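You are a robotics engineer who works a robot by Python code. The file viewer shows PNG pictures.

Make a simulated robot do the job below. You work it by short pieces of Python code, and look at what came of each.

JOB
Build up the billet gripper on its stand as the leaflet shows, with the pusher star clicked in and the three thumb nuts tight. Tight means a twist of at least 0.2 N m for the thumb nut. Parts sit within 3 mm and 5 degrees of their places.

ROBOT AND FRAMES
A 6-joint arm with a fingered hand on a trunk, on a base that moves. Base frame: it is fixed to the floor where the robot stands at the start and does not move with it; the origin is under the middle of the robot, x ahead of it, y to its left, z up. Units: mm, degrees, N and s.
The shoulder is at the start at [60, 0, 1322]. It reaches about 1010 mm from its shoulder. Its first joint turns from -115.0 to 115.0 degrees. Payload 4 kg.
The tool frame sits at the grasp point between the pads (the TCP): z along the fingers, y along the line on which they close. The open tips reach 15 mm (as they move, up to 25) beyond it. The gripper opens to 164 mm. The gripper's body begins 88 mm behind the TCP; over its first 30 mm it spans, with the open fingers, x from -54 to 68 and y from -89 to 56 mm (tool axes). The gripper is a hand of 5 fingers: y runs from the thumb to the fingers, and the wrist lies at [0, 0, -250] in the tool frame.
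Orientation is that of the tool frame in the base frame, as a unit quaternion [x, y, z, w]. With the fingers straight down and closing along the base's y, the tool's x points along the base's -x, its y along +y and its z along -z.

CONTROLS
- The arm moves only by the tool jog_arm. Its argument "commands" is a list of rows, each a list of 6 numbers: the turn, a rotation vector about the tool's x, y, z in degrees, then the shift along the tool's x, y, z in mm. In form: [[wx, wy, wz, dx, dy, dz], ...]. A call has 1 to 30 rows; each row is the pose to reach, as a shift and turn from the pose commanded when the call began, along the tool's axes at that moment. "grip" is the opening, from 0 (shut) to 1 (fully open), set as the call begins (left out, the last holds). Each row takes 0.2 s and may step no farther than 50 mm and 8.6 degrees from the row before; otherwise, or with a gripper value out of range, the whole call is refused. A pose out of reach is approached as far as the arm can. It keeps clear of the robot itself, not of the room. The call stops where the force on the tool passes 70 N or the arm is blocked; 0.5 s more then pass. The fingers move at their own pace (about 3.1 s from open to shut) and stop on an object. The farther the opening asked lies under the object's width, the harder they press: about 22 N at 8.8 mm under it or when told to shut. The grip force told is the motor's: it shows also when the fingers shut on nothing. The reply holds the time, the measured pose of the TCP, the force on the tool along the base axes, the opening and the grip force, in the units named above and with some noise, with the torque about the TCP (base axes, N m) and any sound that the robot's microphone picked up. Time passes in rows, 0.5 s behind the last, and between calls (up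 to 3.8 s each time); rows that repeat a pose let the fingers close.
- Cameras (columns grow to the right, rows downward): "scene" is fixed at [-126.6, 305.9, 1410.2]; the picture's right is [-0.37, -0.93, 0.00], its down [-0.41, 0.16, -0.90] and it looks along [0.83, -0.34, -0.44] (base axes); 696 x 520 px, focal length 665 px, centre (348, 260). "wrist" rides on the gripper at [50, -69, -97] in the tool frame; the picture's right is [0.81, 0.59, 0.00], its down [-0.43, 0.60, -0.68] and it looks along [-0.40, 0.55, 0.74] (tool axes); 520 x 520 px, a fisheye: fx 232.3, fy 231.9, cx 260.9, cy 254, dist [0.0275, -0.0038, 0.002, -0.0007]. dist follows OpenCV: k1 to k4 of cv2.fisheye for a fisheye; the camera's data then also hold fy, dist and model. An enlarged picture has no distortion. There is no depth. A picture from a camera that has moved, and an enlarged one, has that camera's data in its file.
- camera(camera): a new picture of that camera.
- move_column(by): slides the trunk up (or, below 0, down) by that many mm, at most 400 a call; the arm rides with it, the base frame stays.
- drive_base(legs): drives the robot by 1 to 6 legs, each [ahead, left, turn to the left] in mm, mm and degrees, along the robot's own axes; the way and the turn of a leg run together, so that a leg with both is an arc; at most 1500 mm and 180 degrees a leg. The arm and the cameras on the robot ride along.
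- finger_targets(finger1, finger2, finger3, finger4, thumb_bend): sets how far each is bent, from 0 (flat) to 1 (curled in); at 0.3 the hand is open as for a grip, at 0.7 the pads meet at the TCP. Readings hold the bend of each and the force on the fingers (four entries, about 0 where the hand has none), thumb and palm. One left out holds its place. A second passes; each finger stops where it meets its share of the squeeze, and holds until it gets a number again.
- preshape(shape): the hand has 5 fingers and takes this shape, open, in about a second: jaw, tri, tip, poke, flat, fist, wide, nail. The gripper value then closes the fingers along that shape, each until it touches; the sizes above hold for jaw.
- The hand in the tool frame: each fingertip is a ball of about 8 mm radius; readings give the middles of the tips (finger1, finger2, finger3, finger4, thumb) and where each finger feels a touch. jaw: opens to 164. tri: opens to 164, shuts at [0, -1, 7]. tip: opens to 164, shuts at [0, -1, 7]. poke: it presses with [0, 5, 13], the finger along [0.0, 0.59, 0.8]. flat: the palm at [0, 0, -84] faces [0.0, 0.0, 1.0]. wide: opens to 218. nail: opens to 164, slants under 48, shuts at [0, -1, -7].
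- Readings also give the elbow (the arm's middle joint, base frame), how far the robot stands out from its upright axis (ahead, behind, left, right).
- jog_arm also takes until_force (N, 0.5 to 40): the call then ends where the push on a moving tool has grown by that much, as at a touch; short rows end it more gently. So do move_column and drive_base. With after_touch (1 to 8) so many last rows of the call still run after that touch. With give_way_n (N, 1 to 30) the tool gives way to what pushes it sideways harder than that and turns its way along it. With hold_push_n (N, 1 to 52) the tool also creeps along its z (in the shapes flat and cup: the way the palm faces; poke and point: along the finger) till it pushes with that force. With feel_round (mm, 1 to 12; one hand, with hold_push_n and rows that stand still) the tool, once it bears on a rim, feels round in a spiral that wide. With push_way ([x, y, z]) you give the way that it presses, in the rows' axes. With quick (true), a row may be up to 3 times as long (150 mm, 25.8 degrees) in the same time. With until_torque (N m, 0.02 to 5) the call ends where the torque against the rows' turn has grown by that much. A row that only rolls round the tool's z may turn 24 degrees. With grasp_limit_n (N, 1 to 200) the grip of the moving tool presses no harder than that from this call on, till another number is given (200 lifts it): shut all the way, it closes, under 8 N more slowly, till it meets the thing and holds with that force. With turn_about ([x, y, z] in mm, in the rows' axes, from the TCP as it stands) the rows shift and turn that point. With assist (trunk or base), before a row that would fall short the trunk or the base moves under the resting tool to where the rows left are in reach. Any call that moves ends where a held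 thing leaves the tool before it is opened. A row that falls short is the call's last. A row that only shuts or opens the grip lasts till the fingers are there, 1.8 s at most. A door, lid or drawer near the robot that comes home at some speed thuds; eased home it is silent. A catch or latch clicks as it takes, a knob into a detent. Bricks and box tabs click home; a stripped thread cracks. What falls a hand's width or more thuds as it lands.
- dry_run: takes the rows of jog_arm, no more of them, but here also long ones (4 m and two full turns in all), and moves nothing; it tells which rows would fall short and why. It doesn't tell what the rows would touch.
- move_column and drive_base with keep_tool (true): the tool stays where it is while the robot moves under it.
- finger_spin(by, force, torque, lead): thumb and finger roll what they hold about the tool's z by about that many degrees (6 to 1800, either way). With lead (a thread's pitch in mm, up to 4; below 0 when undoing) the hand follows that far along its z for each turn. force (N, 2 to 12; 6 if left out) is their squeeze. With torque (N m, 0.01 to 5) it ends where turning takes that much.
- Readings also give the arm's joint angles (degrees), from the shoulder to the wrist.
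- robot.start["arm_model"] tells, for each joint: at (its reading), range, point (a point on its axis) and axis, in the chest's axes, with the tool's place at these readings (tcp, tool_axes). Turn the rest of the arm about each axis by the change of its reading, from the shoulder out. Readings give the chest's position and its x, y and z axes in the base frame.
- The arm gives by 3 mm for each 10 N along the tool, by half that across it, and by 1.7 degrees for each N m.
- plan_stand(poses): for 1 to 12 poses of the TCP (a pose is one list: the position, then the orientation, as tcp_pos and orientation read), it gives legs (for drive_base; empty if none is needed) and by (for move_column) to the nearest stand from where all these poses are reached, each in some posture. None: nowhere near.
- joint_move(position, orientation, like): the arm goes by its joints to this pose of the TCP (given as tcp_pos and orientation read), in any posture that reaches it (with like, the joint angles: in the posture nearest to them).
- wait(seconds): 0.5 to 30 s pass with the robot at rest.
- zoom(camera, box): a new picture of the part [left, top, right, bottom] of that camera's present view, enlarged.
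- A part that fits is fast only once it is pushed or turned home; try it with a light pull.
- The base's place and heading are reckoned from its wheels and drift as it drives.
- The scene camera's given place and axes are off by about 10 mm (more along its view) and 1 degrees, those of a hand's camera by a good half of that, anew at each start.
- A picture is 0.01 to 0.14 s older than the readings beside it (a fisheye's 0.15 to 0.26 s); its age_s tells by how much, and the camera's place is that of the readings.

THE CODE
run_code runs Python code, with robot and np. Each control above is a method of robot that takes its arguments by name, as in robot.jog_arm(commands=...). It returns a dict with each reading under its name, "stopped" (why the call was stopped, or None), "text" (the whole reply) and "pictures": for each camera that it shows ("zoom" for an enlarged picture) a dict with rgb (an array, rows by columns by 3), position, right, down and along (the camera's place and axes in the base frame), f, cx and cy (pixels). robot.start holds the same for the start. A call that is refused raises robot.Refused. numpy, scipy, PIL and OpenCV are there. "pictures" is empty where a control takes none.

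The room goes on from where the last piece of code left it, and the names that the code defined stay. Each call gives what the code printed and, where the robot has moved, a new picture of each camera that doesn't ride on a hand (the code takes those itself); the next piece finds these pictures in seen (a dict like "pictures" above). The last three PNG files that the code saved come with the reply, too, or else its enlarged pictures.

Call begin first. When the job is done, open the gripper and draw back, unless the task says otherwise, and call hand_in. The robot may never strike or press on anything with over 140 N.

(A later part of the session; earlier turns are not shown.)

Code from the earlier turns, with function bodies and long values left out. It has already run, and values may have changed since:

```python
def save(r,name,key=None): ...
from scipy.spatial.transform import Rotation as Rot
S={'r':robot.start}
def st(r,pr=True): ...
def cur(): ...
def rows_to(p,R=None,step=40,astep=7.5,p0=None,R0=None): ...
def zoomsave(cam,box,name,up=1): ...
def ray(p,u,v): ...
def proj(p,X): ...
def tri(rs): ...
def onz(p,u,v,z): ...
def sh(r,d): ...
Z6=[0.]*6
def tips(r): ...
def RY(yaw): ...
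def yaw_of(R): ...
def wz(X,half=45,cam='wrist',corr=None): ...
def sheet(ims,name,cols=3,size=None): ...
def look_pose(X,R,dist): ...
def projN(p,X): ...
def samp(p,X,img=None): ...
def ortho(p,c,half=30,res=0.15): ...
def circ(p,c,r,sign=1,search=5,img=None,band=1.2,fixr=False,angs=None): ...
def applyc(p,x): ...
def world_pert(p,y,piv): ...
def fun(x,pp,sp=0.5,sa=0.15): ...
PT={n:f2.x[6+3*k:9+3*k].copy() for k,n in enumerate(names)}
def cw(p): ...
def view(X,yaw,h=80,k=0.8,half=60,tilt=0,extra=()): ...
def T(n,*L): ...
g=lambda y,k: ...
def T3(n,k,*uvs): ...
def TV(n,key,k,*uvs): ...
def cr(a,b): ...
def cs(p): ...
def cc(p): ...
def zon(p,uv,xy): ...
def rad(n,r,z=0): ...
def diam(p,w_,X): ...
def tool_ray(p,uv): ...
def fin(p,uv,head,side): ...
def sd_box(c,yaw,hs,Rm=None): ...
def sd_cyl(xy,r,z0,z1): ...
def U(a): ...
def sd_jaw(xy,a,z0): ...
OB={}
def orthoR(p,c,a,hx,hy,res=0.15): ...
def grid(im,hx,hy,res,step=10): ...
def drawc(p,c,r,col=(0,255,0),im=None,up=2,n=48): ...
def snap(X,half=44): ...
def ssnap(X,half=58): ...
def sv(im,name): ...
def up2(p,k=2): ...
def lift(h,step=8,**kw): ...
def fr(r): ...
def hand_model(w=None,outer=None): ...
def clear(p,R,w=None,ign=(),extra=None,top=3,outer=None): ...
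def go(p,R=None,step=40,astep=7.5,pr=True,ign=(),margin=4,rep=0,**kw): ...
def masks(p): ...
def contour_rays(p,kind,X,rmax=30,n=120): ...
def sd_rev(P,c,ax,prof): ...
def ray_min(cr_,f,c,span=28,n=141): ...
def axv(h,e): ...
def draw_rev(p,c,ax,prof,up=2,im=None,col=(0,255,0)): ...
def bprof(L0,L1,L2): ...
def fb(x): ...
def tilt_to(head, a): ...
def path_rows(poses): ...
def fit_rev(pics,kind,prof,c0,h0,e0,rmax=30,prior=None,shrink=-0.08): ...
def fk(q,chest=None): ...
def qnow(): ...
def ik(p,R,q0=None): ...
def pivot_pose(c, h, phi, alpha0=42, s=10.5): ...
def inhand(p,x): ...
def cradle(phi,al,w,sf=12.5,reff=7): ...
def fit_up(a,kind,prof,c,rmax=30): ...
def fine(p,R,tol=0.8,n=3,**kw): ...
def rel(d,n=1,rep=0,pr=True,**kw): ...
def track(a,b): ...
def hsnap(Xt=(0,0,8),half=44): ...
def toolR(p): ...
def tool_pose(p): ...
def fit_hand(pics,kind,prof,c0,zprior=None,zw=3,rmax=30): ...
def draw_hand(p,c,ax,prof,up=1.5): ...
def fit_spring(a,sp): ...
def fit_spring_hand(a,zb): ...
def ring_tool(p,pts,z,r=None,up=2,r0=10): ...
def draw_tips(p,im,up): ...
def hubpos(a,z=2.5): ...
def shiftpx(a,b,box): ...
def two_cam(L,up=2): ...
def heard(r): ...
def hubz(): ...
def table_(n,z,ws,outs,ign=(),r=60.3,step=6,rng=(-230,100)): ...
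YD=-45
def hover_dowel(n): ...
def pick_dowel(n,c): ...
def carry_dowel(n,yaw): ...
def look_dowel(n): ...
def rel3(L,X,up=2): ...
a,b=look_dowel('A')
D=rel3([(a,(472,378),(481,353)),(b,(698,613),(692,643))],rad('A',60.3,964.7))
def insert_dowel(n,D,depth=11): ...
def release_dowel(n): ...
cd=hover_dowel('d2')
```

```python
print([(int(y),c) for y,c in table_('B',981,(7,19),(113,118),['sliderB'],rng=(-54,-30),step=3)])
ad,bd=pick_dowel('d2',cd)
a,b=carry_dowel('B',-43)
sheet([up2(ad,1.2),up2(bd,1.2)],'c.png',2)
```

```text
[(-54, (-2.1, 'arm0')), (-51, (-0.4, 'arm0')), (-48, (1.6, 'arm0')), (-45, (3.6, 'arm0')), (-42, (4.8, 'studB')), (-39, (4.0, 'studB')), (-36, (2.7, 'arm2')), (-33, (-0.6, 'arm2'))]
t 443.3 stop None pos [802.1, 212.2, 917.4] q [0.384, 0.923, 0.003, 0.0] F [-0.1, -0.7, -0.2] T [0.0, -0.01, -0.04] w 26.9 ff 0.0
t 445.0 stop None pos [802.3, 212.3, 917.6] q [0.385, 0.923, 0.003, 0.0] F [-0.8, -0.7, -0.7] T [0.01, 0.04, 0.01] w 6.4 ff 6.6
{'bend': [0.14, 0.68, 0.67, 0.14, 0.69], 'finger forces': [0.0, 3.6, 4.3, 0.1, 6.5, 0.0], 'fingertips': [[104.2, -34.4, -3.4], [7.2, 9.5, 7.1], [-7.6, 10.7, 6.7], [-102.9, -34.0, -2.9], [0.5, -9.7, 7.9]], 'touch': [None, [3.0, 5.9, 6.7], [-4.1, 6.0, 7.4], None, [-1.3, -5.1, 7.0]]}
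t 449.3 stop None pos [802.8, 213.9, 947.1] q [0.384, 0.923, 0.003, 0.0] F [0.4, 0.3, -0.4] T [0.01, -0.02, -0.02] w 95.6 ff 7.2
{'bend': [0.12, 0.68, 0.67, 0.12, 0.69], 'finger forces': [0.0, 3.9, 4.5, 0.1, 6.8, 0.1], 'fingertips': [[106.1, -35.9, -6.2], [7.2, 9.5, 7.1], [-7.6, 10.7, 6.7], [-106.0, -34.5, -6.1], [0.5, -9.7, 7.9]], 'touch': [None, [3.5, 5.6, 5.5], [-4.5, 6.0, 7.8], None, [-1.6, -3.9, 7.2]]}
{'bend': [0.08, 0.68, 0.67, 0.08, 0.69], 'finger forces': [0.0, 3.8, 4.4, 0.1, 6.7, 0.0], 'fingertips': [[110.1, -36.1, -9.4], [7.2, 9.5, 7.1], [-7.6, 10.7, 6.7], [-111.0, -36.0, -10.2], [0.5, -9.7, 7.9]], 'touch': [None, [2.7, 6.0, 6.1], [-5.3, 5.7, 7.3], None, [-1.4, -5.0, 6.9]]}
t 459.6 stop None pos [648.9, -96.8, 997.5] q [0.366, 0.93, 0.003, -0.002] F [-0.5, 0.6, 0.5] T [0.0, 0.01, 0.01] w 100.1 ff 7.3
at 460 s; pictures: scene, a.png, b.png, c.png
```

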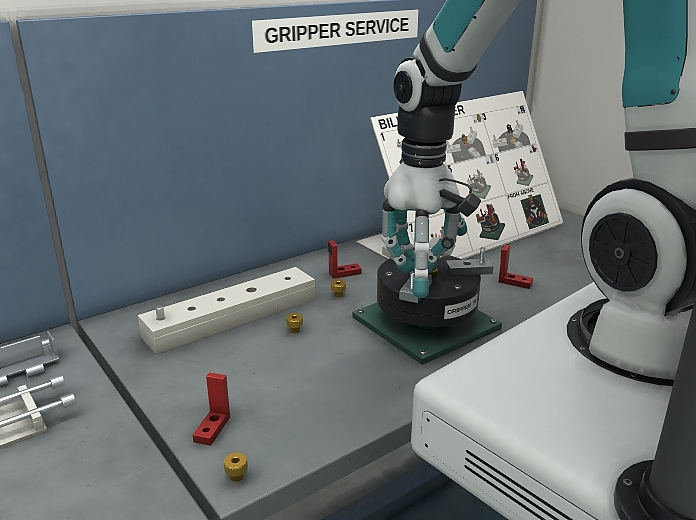

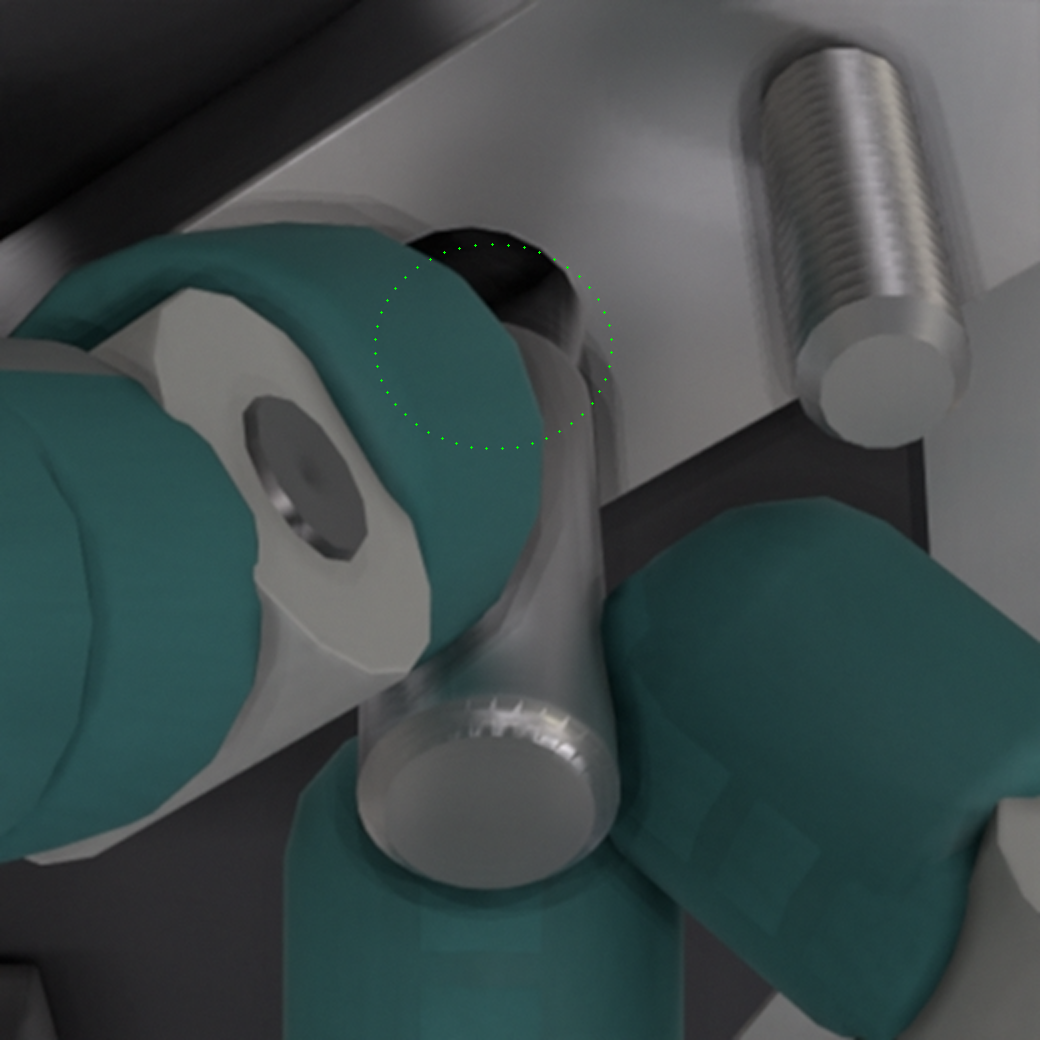

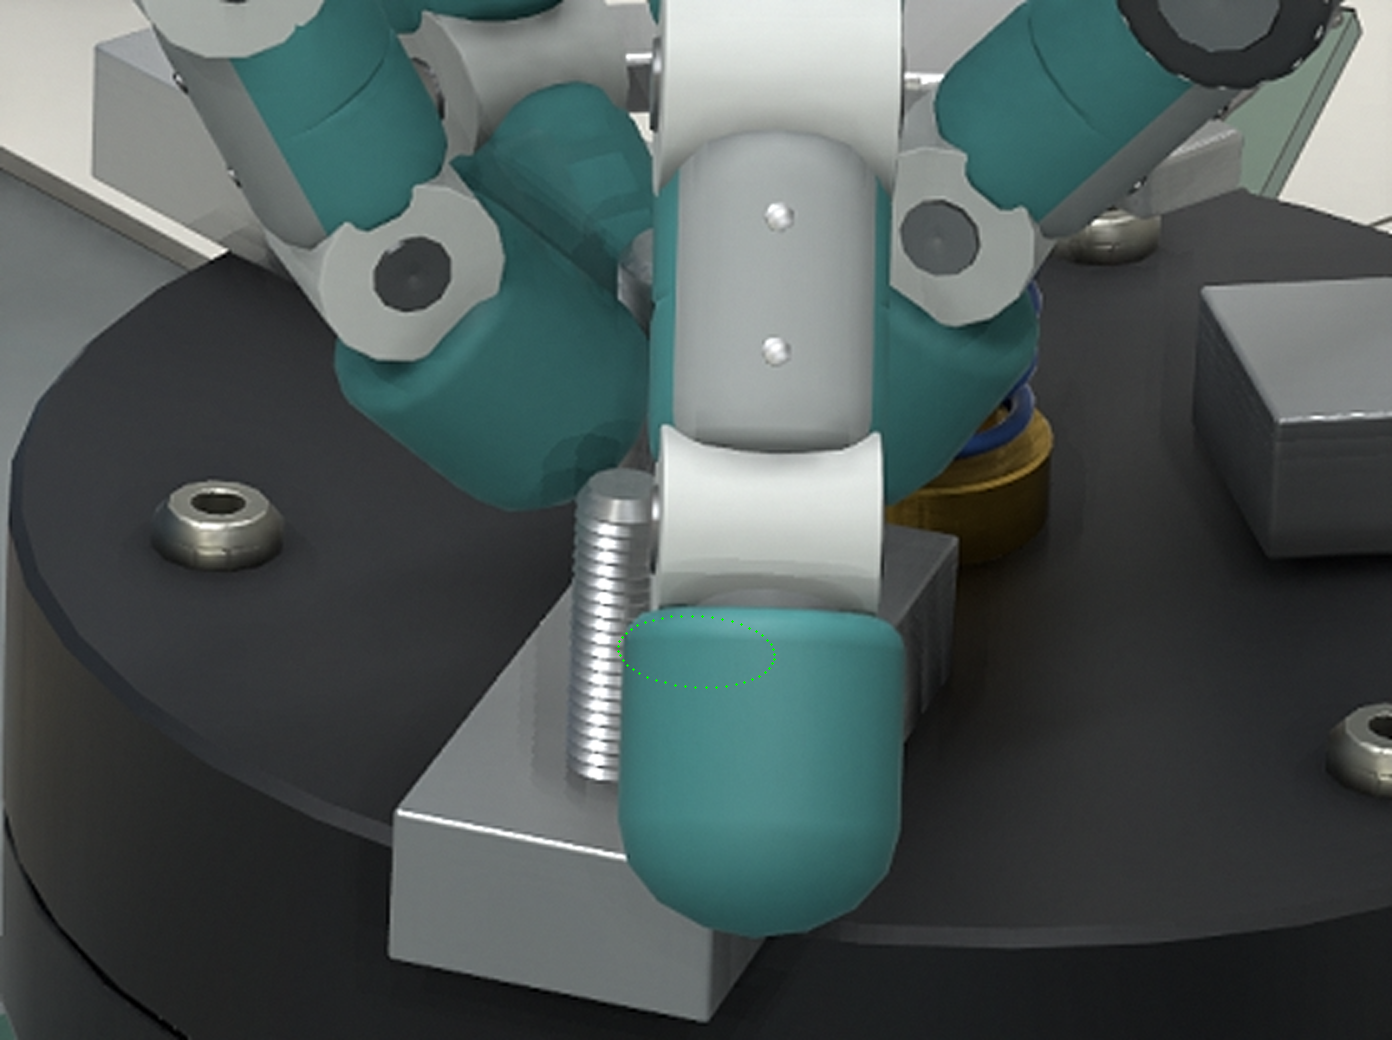

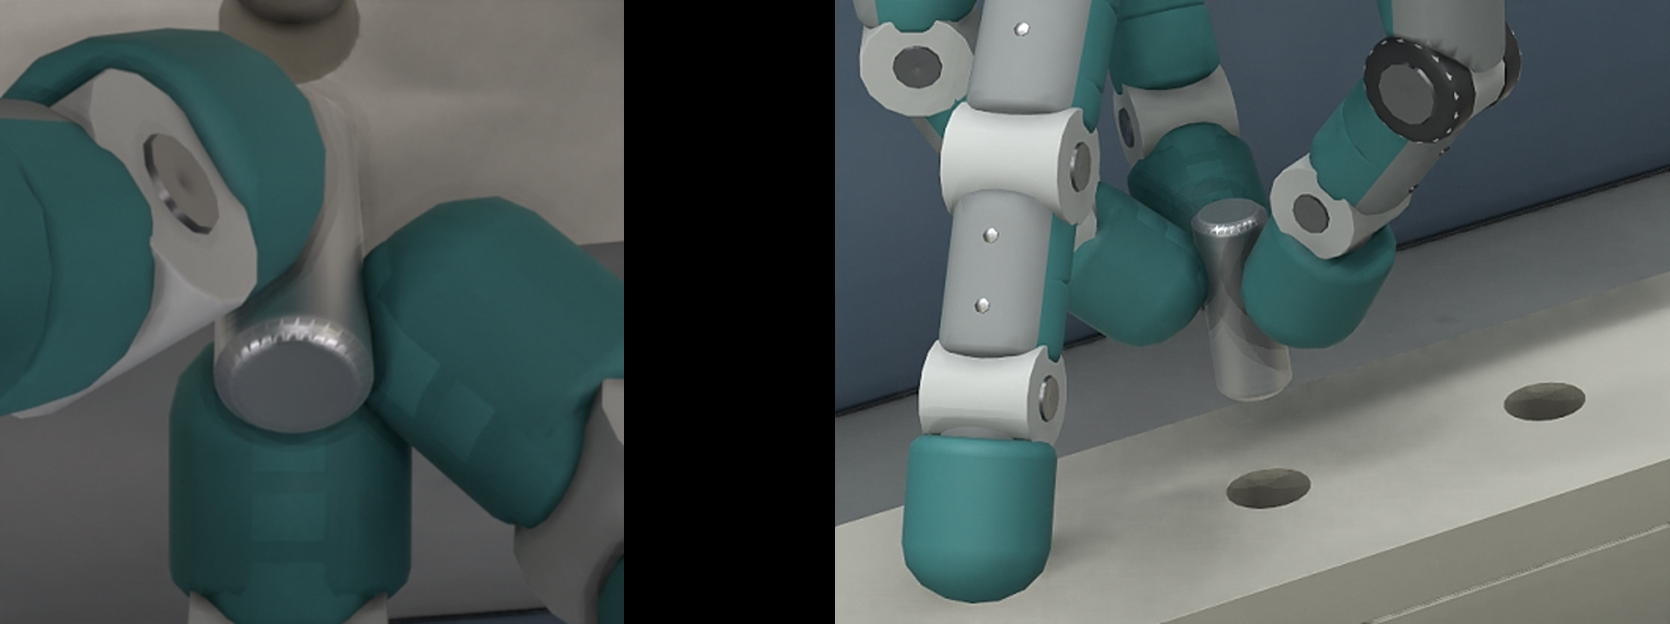

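```python
import inspect
r=st(robot.wait(seconds=0.5));fr(r)
a=hsnap((0,0,22),44);h=rad('B',60.3,964.7)
sv(up2(a,2),'a.png')
print(a['rgb'].shape, a['f'])
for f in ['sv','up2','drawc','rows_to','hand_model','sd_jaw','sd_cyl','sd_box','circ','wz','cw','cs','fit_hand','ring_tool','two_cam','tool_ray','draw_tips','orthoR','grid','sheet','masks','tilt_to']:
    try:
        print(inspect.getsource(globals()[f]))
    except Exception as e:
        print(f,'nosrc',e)
```

```text
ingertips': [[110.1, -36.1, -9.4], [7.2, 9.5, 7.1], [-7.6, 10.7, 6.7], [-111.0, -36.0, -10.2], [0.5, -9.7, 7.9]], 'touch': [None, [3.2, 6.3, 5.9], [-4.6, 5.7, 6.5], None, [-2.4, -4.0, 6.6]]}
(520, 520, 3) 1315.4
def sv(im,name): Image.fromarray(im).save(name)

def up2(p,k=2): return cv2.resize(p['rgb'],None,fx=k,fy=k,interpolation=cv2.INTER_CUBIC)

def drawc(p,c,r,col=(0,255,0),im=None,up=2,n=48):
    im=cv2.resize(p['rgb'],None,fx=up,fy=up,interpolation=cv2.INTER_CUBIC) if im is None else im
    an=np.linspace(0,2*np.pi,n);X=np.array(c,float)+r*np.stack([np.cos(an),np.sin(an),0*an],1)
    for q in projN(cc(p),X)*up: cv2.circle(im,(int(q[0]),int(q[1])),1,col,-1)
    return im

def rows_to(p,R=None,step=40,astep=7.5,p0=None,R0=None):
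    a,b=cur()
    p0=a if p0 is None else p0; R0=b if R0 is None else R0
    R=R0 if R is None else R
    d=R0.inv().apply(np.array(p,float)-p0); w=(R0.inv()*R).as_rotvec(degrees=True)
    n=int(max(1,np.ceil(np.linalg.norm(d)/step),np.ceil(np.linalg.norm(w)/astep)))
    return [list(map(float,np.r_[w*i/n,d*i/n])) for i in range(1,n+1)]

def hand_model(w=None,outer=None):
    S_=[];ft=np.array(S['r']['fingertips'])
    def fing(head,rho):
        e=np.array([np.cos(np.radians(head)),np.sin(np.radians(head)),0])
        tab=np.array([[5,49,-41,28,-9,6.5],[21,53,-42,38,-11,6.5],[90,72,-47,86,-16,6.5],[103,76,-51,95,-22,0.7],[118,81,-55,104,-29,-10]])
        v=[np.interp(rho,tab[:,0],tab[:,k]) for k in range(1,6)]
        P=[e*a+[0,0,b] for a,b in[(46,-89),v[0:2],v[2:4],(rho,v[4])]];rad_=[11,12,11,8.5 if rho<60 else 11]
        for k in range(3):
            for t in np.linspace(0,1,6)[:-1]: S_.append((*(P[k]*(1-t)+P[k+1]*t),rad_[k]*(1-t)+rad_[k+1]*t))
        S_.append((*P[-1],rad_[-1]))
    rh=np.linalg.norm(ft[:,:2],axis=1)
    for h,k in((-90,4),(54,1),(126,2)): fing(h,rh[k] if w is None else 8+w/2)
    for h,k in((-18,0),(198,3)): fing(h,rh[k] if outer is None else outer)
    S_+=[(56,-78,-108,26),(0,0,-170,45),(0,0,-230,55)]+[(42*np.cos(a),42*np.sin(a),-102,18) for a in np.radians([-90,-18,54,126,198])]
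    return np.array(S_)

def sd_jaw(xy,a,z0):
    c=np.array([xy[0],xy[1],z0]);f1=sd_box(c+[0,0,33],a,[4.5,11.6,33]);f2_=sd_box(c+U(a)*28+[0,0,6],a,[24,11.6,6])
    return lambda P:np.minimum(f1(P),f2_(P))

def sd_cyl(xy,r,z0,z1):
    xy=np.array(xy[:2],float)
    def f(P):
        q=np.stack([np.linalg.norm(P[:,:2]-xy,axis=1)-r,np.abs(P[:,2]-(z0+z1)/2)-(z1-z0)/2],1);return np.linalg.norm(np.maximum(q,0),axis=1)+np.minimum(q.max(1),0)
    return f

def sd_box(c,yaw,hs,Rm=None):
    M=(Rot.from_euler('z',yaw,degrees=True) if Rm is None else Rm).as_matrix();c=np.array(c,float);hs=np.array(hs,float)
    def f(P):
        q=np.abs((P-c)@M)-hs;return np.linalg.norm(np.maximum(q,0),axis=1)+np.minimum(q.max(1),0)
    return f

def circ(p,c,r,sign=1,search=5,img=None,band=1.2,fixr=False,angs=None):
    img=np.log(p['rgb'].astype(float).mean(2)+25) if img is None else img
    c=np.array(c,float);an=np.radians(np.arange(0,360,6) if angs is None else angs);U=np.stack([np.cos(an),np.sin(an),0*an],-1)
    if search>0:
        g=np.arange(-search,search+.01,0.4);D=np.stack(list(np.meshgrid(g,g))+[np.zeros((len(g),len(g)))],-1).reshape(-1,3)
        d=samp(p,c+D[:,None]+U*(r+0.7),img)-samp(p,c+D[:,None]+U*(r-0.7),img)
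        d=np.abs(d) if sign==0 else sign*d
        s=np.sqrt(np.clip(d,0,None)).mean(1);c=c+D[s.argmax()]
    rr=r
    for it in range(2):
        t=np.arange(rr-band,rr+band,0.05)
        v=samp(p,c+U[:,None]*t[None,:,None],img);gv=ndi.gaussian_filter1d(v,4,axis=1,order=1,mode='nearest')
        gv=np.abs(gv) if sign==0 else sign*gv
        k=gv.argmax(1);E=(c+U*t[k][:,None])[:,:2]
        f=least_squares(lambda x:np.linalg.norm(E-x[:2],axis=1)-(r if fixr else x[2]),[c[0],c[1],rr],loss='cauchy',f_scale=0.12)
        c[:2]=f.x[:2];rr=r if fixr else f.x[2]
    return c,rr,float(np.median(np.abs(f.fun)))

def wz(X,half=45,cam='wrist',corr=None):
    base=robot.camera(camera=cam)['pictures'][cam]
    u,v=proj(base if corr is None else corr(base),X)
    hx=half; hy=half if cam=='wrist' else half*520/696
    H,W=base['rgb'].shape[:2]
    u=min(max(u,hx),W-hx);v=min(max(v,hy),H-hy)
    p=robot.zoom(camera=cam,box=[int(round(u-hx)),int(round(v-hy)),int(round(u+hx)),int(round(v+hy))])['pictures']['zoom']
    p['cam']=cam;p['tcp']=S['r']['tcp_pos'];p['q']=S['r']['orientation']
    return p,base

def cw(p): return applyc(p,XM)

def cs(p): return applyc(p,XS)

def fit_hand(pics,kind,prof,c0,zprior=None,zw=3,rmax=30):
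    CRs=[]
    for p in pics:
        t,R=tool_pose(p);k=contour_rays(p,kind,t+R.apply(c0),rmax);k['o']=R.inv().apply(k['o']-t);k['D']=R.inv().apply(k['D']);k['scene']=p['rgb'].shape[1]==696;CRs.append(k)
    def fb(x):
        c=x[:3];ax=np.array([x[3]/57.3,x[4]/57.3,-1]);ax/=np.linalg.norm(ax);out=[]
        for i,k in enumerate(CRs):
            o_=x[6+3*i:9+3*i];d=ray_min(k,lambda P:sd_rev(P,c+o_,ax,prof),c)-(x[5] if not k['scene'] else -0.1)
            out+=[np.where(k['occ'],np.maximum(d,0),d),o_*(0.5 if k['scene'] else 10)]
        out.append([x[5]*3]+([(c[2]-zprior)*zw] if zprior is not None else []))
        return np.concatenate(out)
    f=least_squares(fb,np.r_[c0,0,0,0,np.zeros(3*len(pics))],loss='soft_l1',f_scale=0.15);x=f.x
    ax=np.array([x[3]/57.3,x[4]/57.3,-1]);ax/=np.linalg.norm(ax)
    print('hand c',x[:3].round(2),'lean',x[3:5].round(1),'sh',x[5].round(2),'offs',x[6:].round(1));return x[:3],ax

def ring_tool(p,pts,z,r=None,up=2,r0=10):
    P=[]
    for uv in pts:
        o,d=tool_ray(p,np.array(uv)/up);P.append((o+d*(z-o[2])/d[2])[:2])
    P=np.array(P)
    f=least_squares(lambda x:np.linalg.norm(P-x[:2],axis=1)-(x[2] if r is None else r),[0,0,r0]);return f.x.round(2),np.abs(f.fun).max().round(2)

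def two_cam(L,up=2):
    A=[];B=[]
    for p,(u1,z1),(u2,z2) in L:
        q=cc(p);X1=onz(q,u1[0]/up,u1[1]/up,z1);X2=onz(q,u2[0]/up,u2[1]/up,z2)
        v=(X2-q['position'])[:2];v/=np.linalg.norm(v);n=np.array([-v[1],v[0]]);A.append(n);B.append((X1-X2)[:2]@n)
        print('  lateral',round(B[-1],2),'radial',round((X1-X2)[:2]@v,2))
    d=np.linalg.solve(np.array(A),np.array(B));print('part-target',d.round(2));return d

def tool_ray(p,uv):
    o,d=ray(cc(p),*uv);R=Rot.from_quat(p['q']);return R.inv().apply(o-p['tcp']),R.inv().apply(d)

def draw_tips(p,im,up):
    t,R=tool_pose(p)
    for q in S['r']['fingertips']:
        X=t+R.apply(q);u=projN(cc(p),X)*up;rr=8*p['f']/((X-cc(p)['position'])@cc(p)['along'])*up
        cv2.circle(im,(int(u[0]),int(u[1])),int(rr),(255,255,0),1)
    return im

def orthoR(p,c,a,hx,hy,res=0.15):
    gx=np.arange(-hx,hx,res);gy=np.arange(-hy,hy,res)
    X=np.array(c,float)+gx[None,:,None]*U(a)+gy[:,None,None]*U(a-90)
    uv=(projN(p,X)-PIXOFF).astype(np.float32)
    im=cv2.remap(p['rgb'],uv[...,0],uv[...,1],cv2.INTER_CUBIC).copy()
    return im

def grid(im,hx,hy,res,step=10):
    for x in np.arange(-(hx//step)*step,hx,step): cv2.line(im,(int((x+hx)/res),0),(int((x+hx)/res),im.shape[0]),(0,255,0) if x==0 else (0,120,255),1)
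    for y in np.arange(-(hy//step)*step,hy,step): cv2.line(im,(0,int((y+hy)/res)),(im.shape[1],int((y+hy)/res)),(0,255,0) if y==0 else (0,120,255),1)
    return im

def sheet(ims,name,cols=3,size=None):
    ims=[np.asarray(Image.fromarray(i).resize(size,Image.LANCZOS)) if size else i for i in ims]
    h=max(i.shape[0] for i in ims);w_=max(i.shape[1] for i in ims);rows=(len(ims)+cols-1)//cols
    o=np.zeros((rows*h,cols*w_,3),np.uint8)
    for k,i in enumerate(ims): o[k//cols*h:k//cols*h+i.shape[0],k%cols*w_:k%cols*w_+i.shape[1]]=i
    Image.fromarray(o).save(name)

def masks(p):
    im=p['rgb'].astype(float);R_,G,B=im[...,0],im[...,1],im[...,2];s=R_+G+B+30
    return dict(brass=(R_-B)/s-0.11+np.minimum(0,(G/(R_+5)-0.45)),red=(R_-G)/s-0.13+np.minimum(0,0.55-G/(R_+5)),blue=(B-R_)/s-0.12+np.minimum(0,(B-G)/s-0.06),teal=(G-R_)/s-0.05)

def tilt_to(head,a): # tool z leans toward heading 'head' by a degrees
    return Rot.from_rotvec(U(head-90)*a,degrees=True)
at 460 s; pictures: scene, a.png
```

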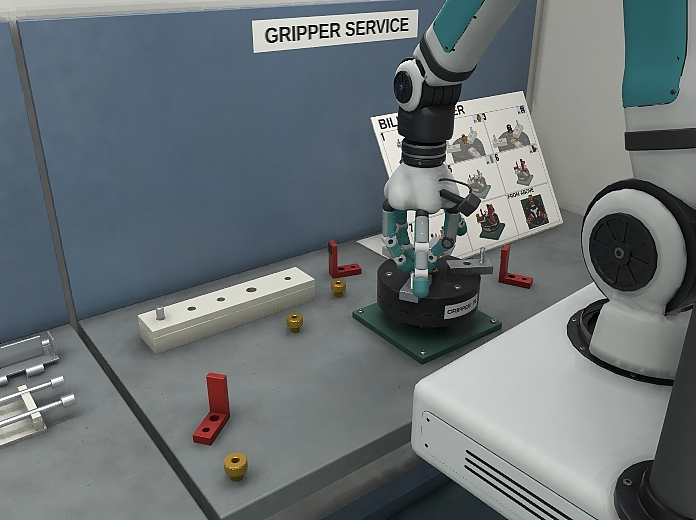

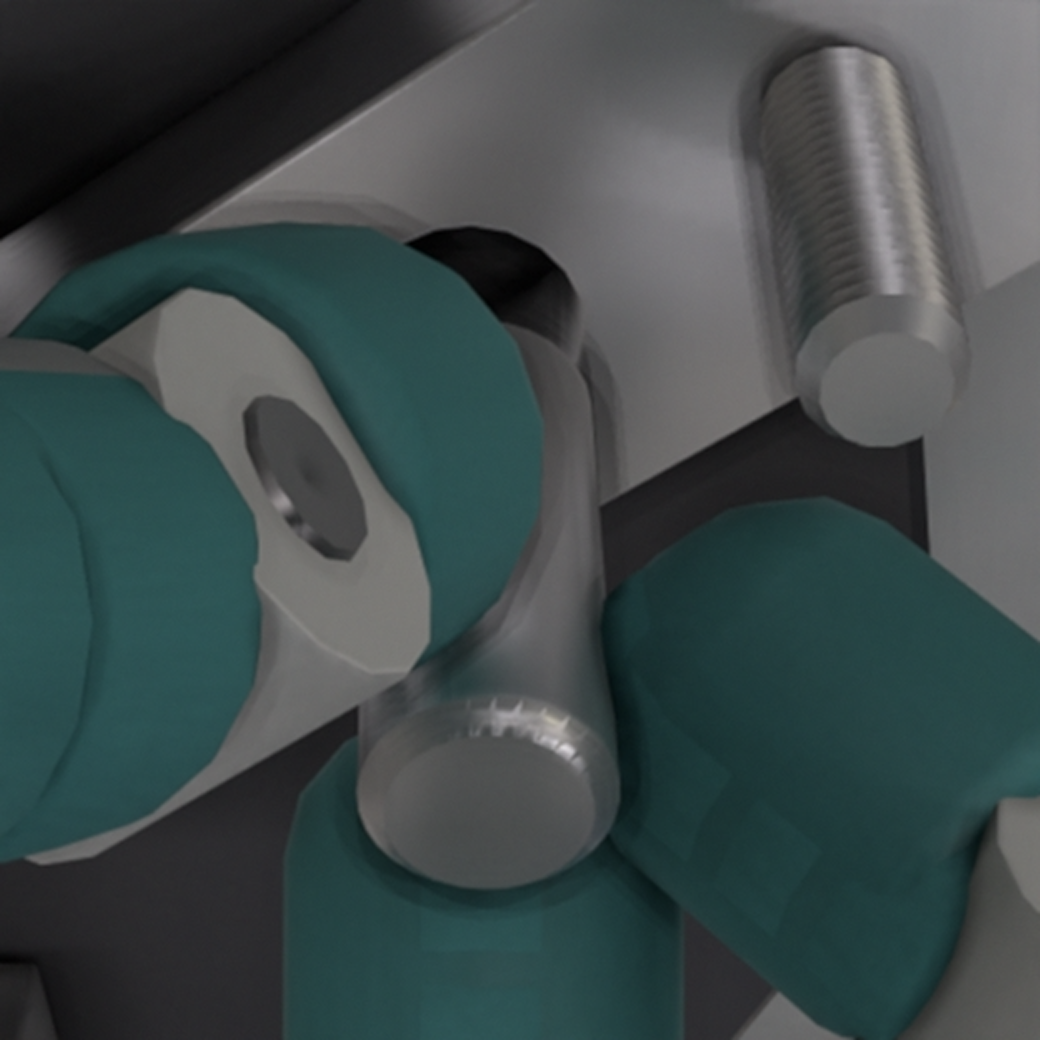

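```python
p,R=cur();print(p)
for zb in (27.5,28.5,29.5):
    o,d=tool_ray(a,np.array([481,413])/2);Pb=o+d*(zb-o[2])/d[2]
    Pw=np.array(a['tcp'])+Rot.from_quat(a['q']).apply(Pb)
    H=onz(cc(a),465/2,331/2,964.7)
    o,d=tool_ray(a,np.array([490,803])/2);Pt=o+d*(zb-32-o[2])/d[2]
    print(zb,'bottom tool',Pb.round(1),'top tool',Pt.round(1),'D',(Pw-H).round(2),'hole-model',(H-rad('B',60.3,964.7)).round(1))
```

```text
[649.  -96.7 997.6]
27.5 bottom tool [-1.7  0.8 27.5] top tool [-0.8  1.3 -4.5] D [1.6  1.26 5.39] hole-model [-0.8 -1.8  0. ]
28.5 bottom tool [-2.1  1.3 28.5] top tool [-1.3  2.  -3.5] D [2.25 1.38 4.39] hole-model [-0.8 -1.8  0. ]
29.5 bottom tool [-2.5  1.8 29.5] top tool [-1.9  2.7 -2.5] D [2.9  1.49 3.39] hole-model [-0.8 -1.8  0. ]
at 460 s; pictures: none, as the robot has not moved
```

```python
r=insert_dowel('B',[1.8,1.3,5.0])
```

```text
t 462.8 stop None pos [648.2, -97.7, 982.5] q [0.366, 0.93, 0.003, -0.002] F [0.0, -0.4, 0.9] T [0.01, 0.02, 0.0] w 100.1 ff 7.5
{'bend': [0.08, 0.68, 0.67, 0.08, 0.69], 'finger forces': [0.1, 3.8, 4.7, 0.0, 6.8, 0.1], 'fingertips': [[110.1, -36.1, -9.4], [7.2, 9.5, 7.1], [-7.6, 10.7, 6.7], [-111.0, -36.0, -10.2], [0.5, -9.7, 7.9]], 'touch': [None, [2.9, 6.2, 6.5], [-5.1, 4.7, 7.4], None, [-1.0, -3.9, 7.3]]}
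[]
at 463 s; pictures: scene, a.png, b.png
```

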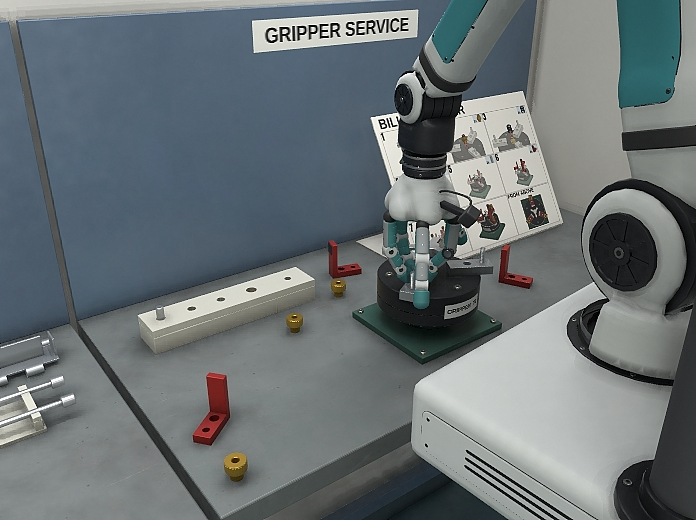

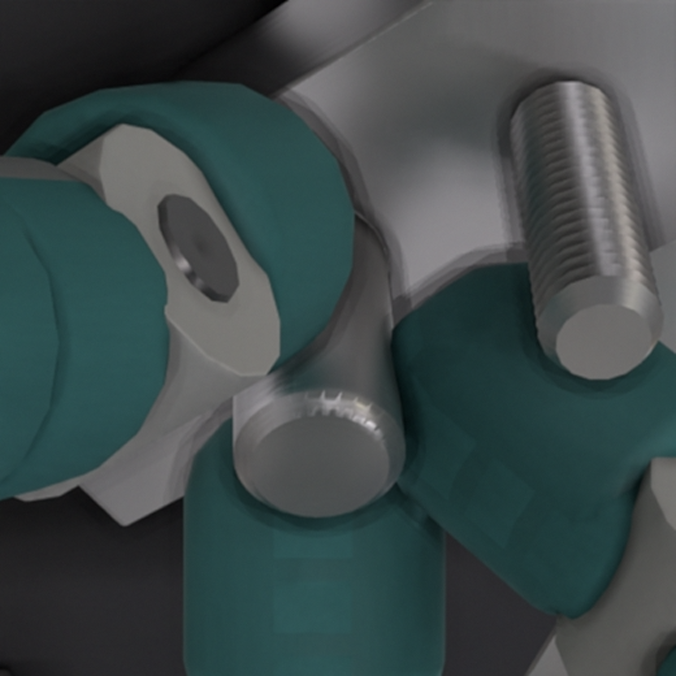

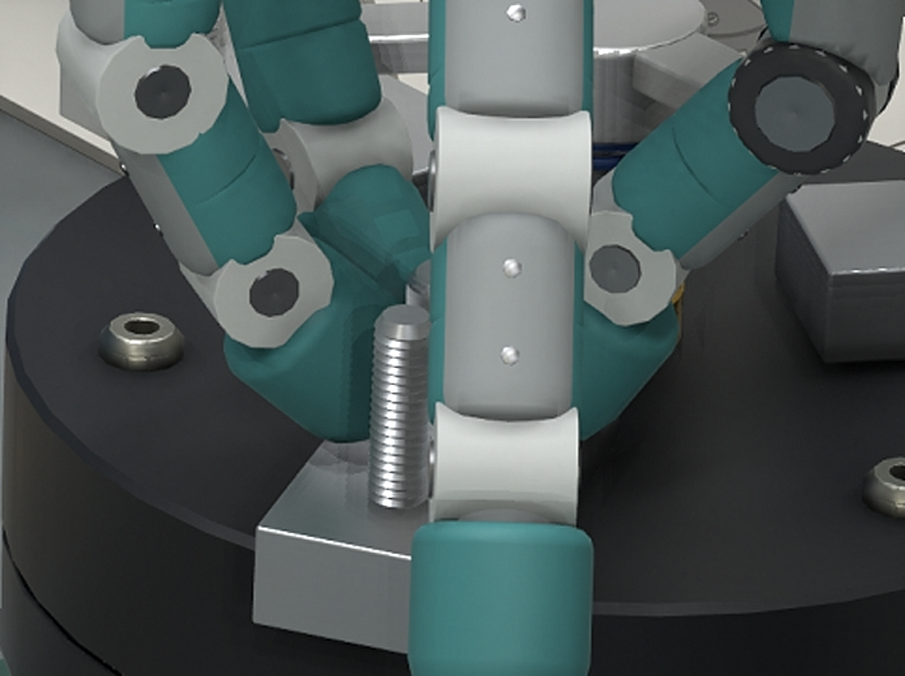

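```python
release_dowel('B')
print([(int(y),c) for y,c in table_('C',981,(7,19),(113,118),['sliderC'],rng=(-240,100),step=4) if c[0]>0])
```

```text
t 463.9 stop None pos [647.8, -97.0, 980.6] q [0.366, 0.93, 0.003, -0.002] F [-0.3, -0.9, 0.7] T [0.01, 0.0, 0.02] w 100.1 ff 7.8
[]
t 465.4 stop None pos [647.7, -97.0, 980.7] q [0.366, 0.93, 0.003, -0.002] F [-0.7, -0.2, 0.2] T [0.01, 0.01, 0.0] w 19.5 ff 0.0
{'bend': [0.0, 0.65, 0.64, 0.0, 0.66], 'finger forces': [0.1, 0.1, 0.1, 0.0, 0.0, 0.1], 'fingertips': [[112.7, -36.7, -9.8], [10.2, 14.6, 6.4], [-11.9, 15.7, 7.2], [-112.5, -36.7, -11.4], [-0.2, -18.4, 7.1]], 'touch': None}
t 468.7 stop None pos [647.7, -97.1, 1048.6] q [0.366, 0.93, 0.003, -0.002] F [-0.9, 0.3, -0.2] T [0.03, 0.02, 0.02] w 18.0 ff 0.1
[]
[(-112, (3.5, 'studC')), (-108, (4.6, 'studC')), (-104, (3.6, 'arm2')), (72, (1.5, 'dowA')), (76, (4.3, 'arm1')), (80, (4.3, 'studC')), (84, (2.7, 'arm0'))]
at 469 s; pictures: scene, c.png
```

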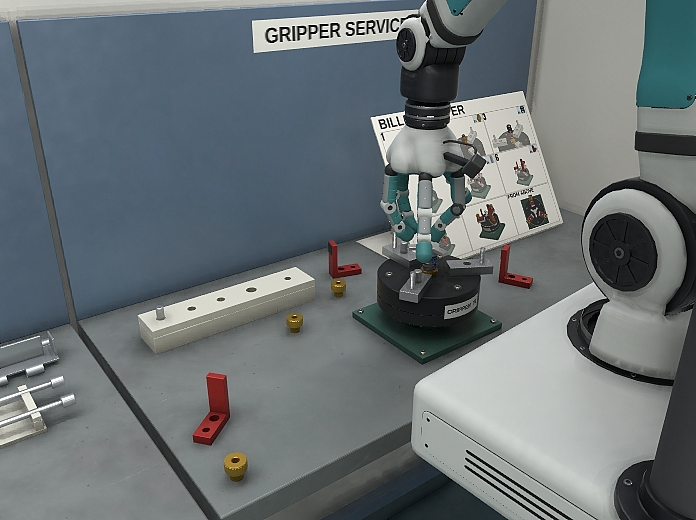

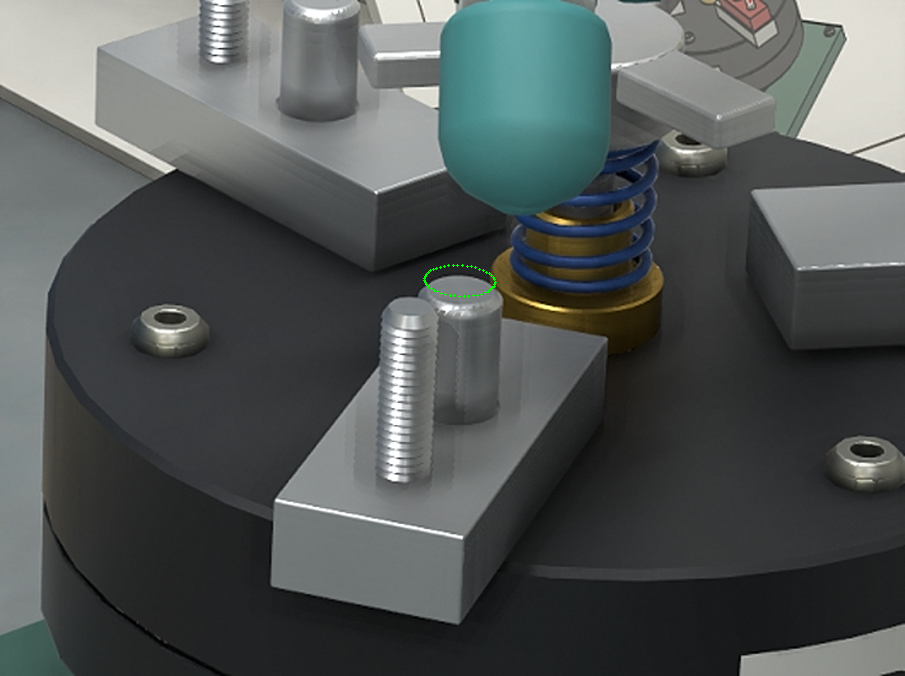

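```python
print(YD,PT['d1'])
cd=hover_dowel('d1')
```

```text
-45 [789.44133605 263.11683177 918.37736824]
t 474.4 stop None pos [789.1, 263.3, 941.6] q [0.379, 0.925, -0.001, 0.0] F [-0.7, -0.7, 0.7] T [0.03, -0.03, -0.02] w 26.6 ff 0.0
dowel [ 1.6 -1.6  0. ] 5.18 0.12
at 474 s; pictures: scene, a.png
```

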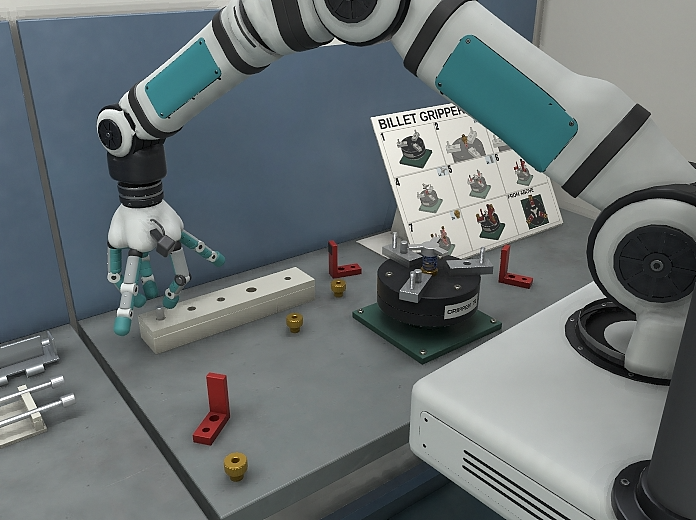

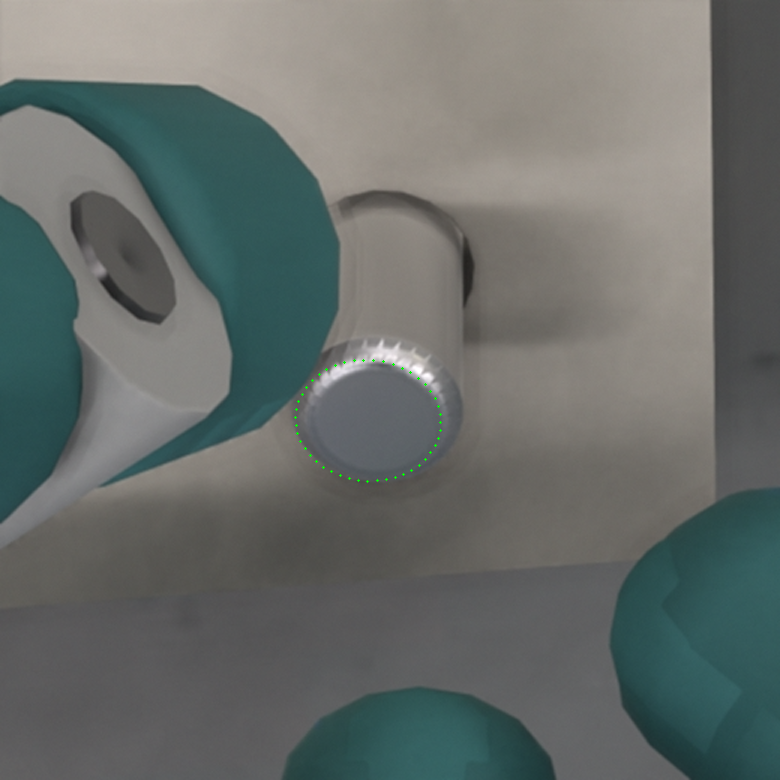

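```python
p,R=cur()
cd2=cd+U(YD+144)*0.65-U(YD+54)*0.25
a,b=pick_dowel('d1',cd2)
```

```text
t 476.0 stop None pos [791.4, 262.2, 917.3] q [0.383, 0.924, 0.003, 0.0] F [0.2, -0.9, 0.3] T [-0.03, 0.03, 0.0] w 26.6 ff 0.0
t 477.7 stop None pos [791.0, 262.1, 917.3] q [0.383, 0.924, 0.003, -0.001] F [-2.3, -0.7, -0.2] T [-0.04, 0.04, -0.01] w 5.9 ff 9.1
{'bend': [0.15, 0.68, 0.68, 0.14, 0.69], 'finger forces': [0.1, 6.0, 4.6, 0.0, 10.2, 0.1], 'fingertips': [[103.1, -33.9, -2.8], [6.7, 8.2, 6.9], [-7.0, 9.7, 6.8], [-102.1, -33.1, -2.4], [0.0, -11.0, 6.3]], 'touch': [None, [2.7, 4.8, 7.1], [-4.1, 5.5, 6.0], None, [-1.1, -5.6, 8.1]]}
t 482.0 stop None pos [791.3, 261.7, 946.2] q [0.383, 0.924, 0.003, 0.0] F [-0.2, 0.1, -0.4] T [0.0, 0.01, 0.04] w 94.1 ff 9.4
{'bend': [0.13, 0.68, 0.68, 0.13, 0.69], 'finger forces': [0.1, 5.3, 5.5, 0.0, 8.7, 0.1], 'fingertips': [[105.5, -33.6, -4.9], [6.8, 9.6, 7.1], [-7.1, 11.1, 7.0], [-105.1, -35.7, -5.5], [0.0, -11.0, 6.3]], 'touch': [None, [2.4, 5.3, 6.8], [-4.7, 5.7, 6.4], None, [-1.6, -4.7, 7.5]]}
at 482 s; pictures: scene, a.png, b.png
```

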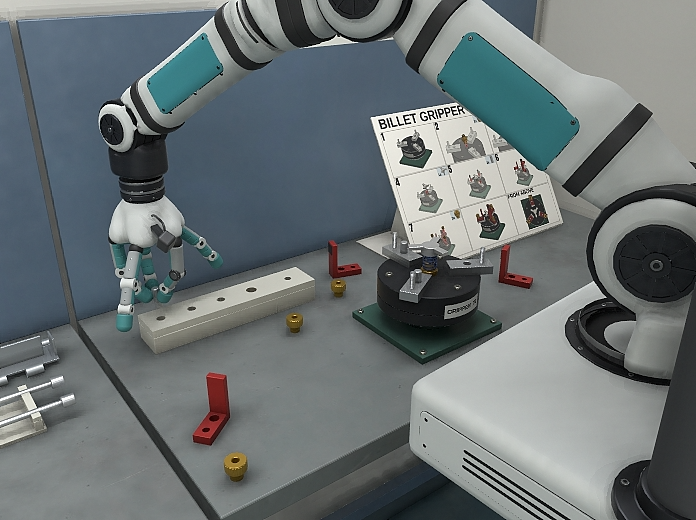

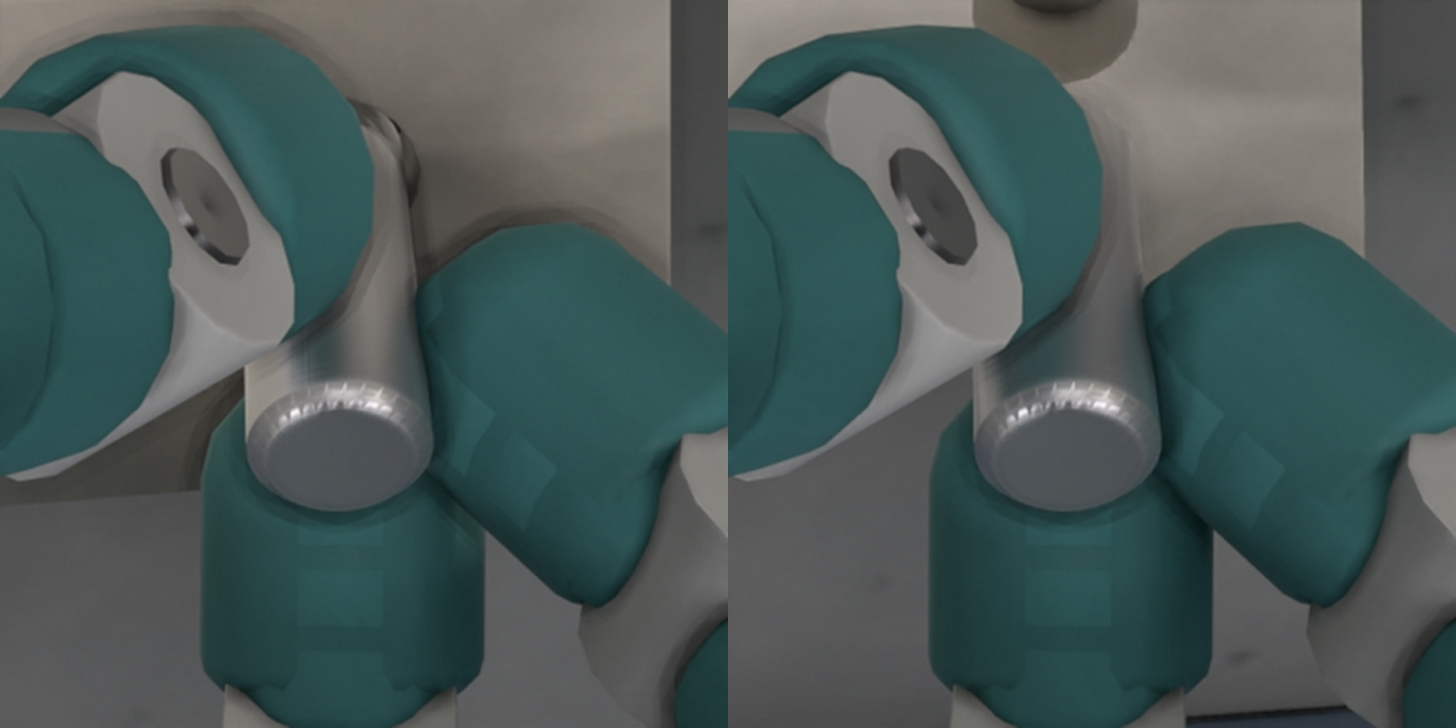

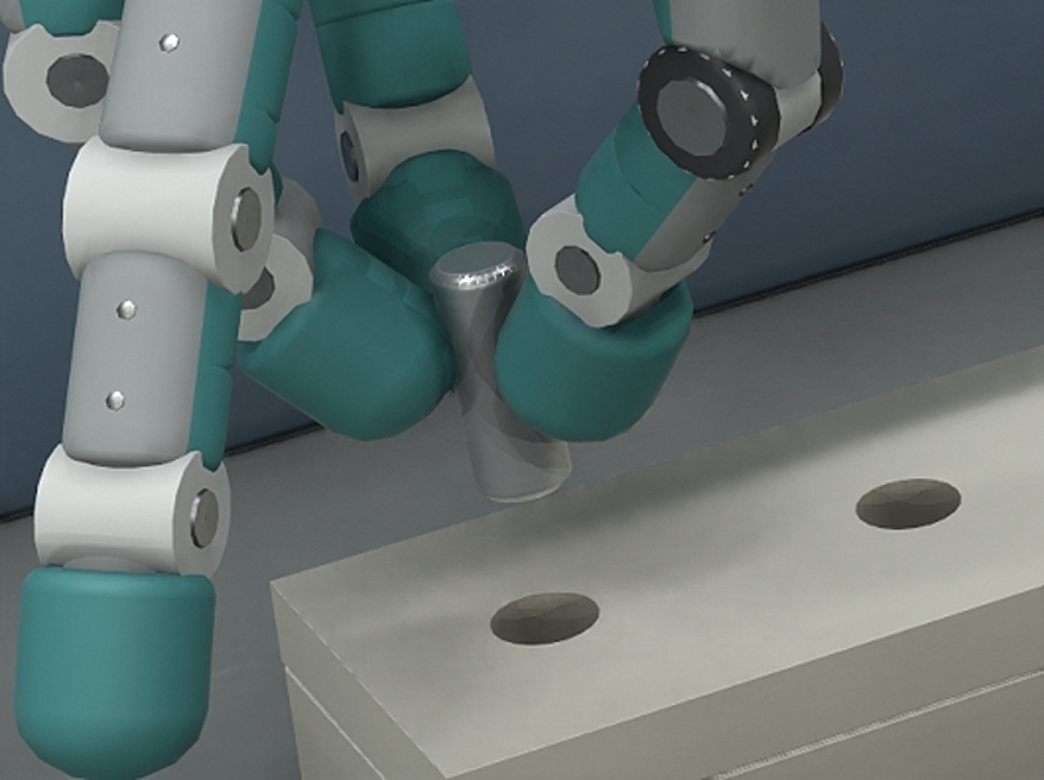

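```python
S['extra']=np.array([[0,0,23,6]])
p,R=cur();go([p[0],p[1],1045],R,step=15,pr=False)
go([740,60,1045],RY(-70),step=15,astep=6,pr=False)
a,b=carry_dowel('C',-108)
```

```text
{'bend': [0.08, 0.68, 0.67, 0.0, 0.69], 'finger forces': [0.0, 4.8, 5.0, 0.0, 8.0, 0.0], 'fingertips': [[109.5, -36.2, -9.6], [6.8, 9.6, 7.1], [-7.1, 11.1, 7.0], [-111.8, -36.2, -10.4], [-0.5, -10.2, 8.0]], 'touch': [None, [3.0, 6.3, 6.6], [-4.6, 6.4, 5.8], None, [-0.6, -5.1, 7.2]]}
t 494.9 stop None pos [676.9, -196.7, 997.5] q [0.808, 0.589, 0.002, -0.002] F [0.5, -0.4, 0.3] T [0.0, -0.01, -0.02] w 99.4 ff 8.2
at 495 s; pictures: scene, a.png, b.png
```

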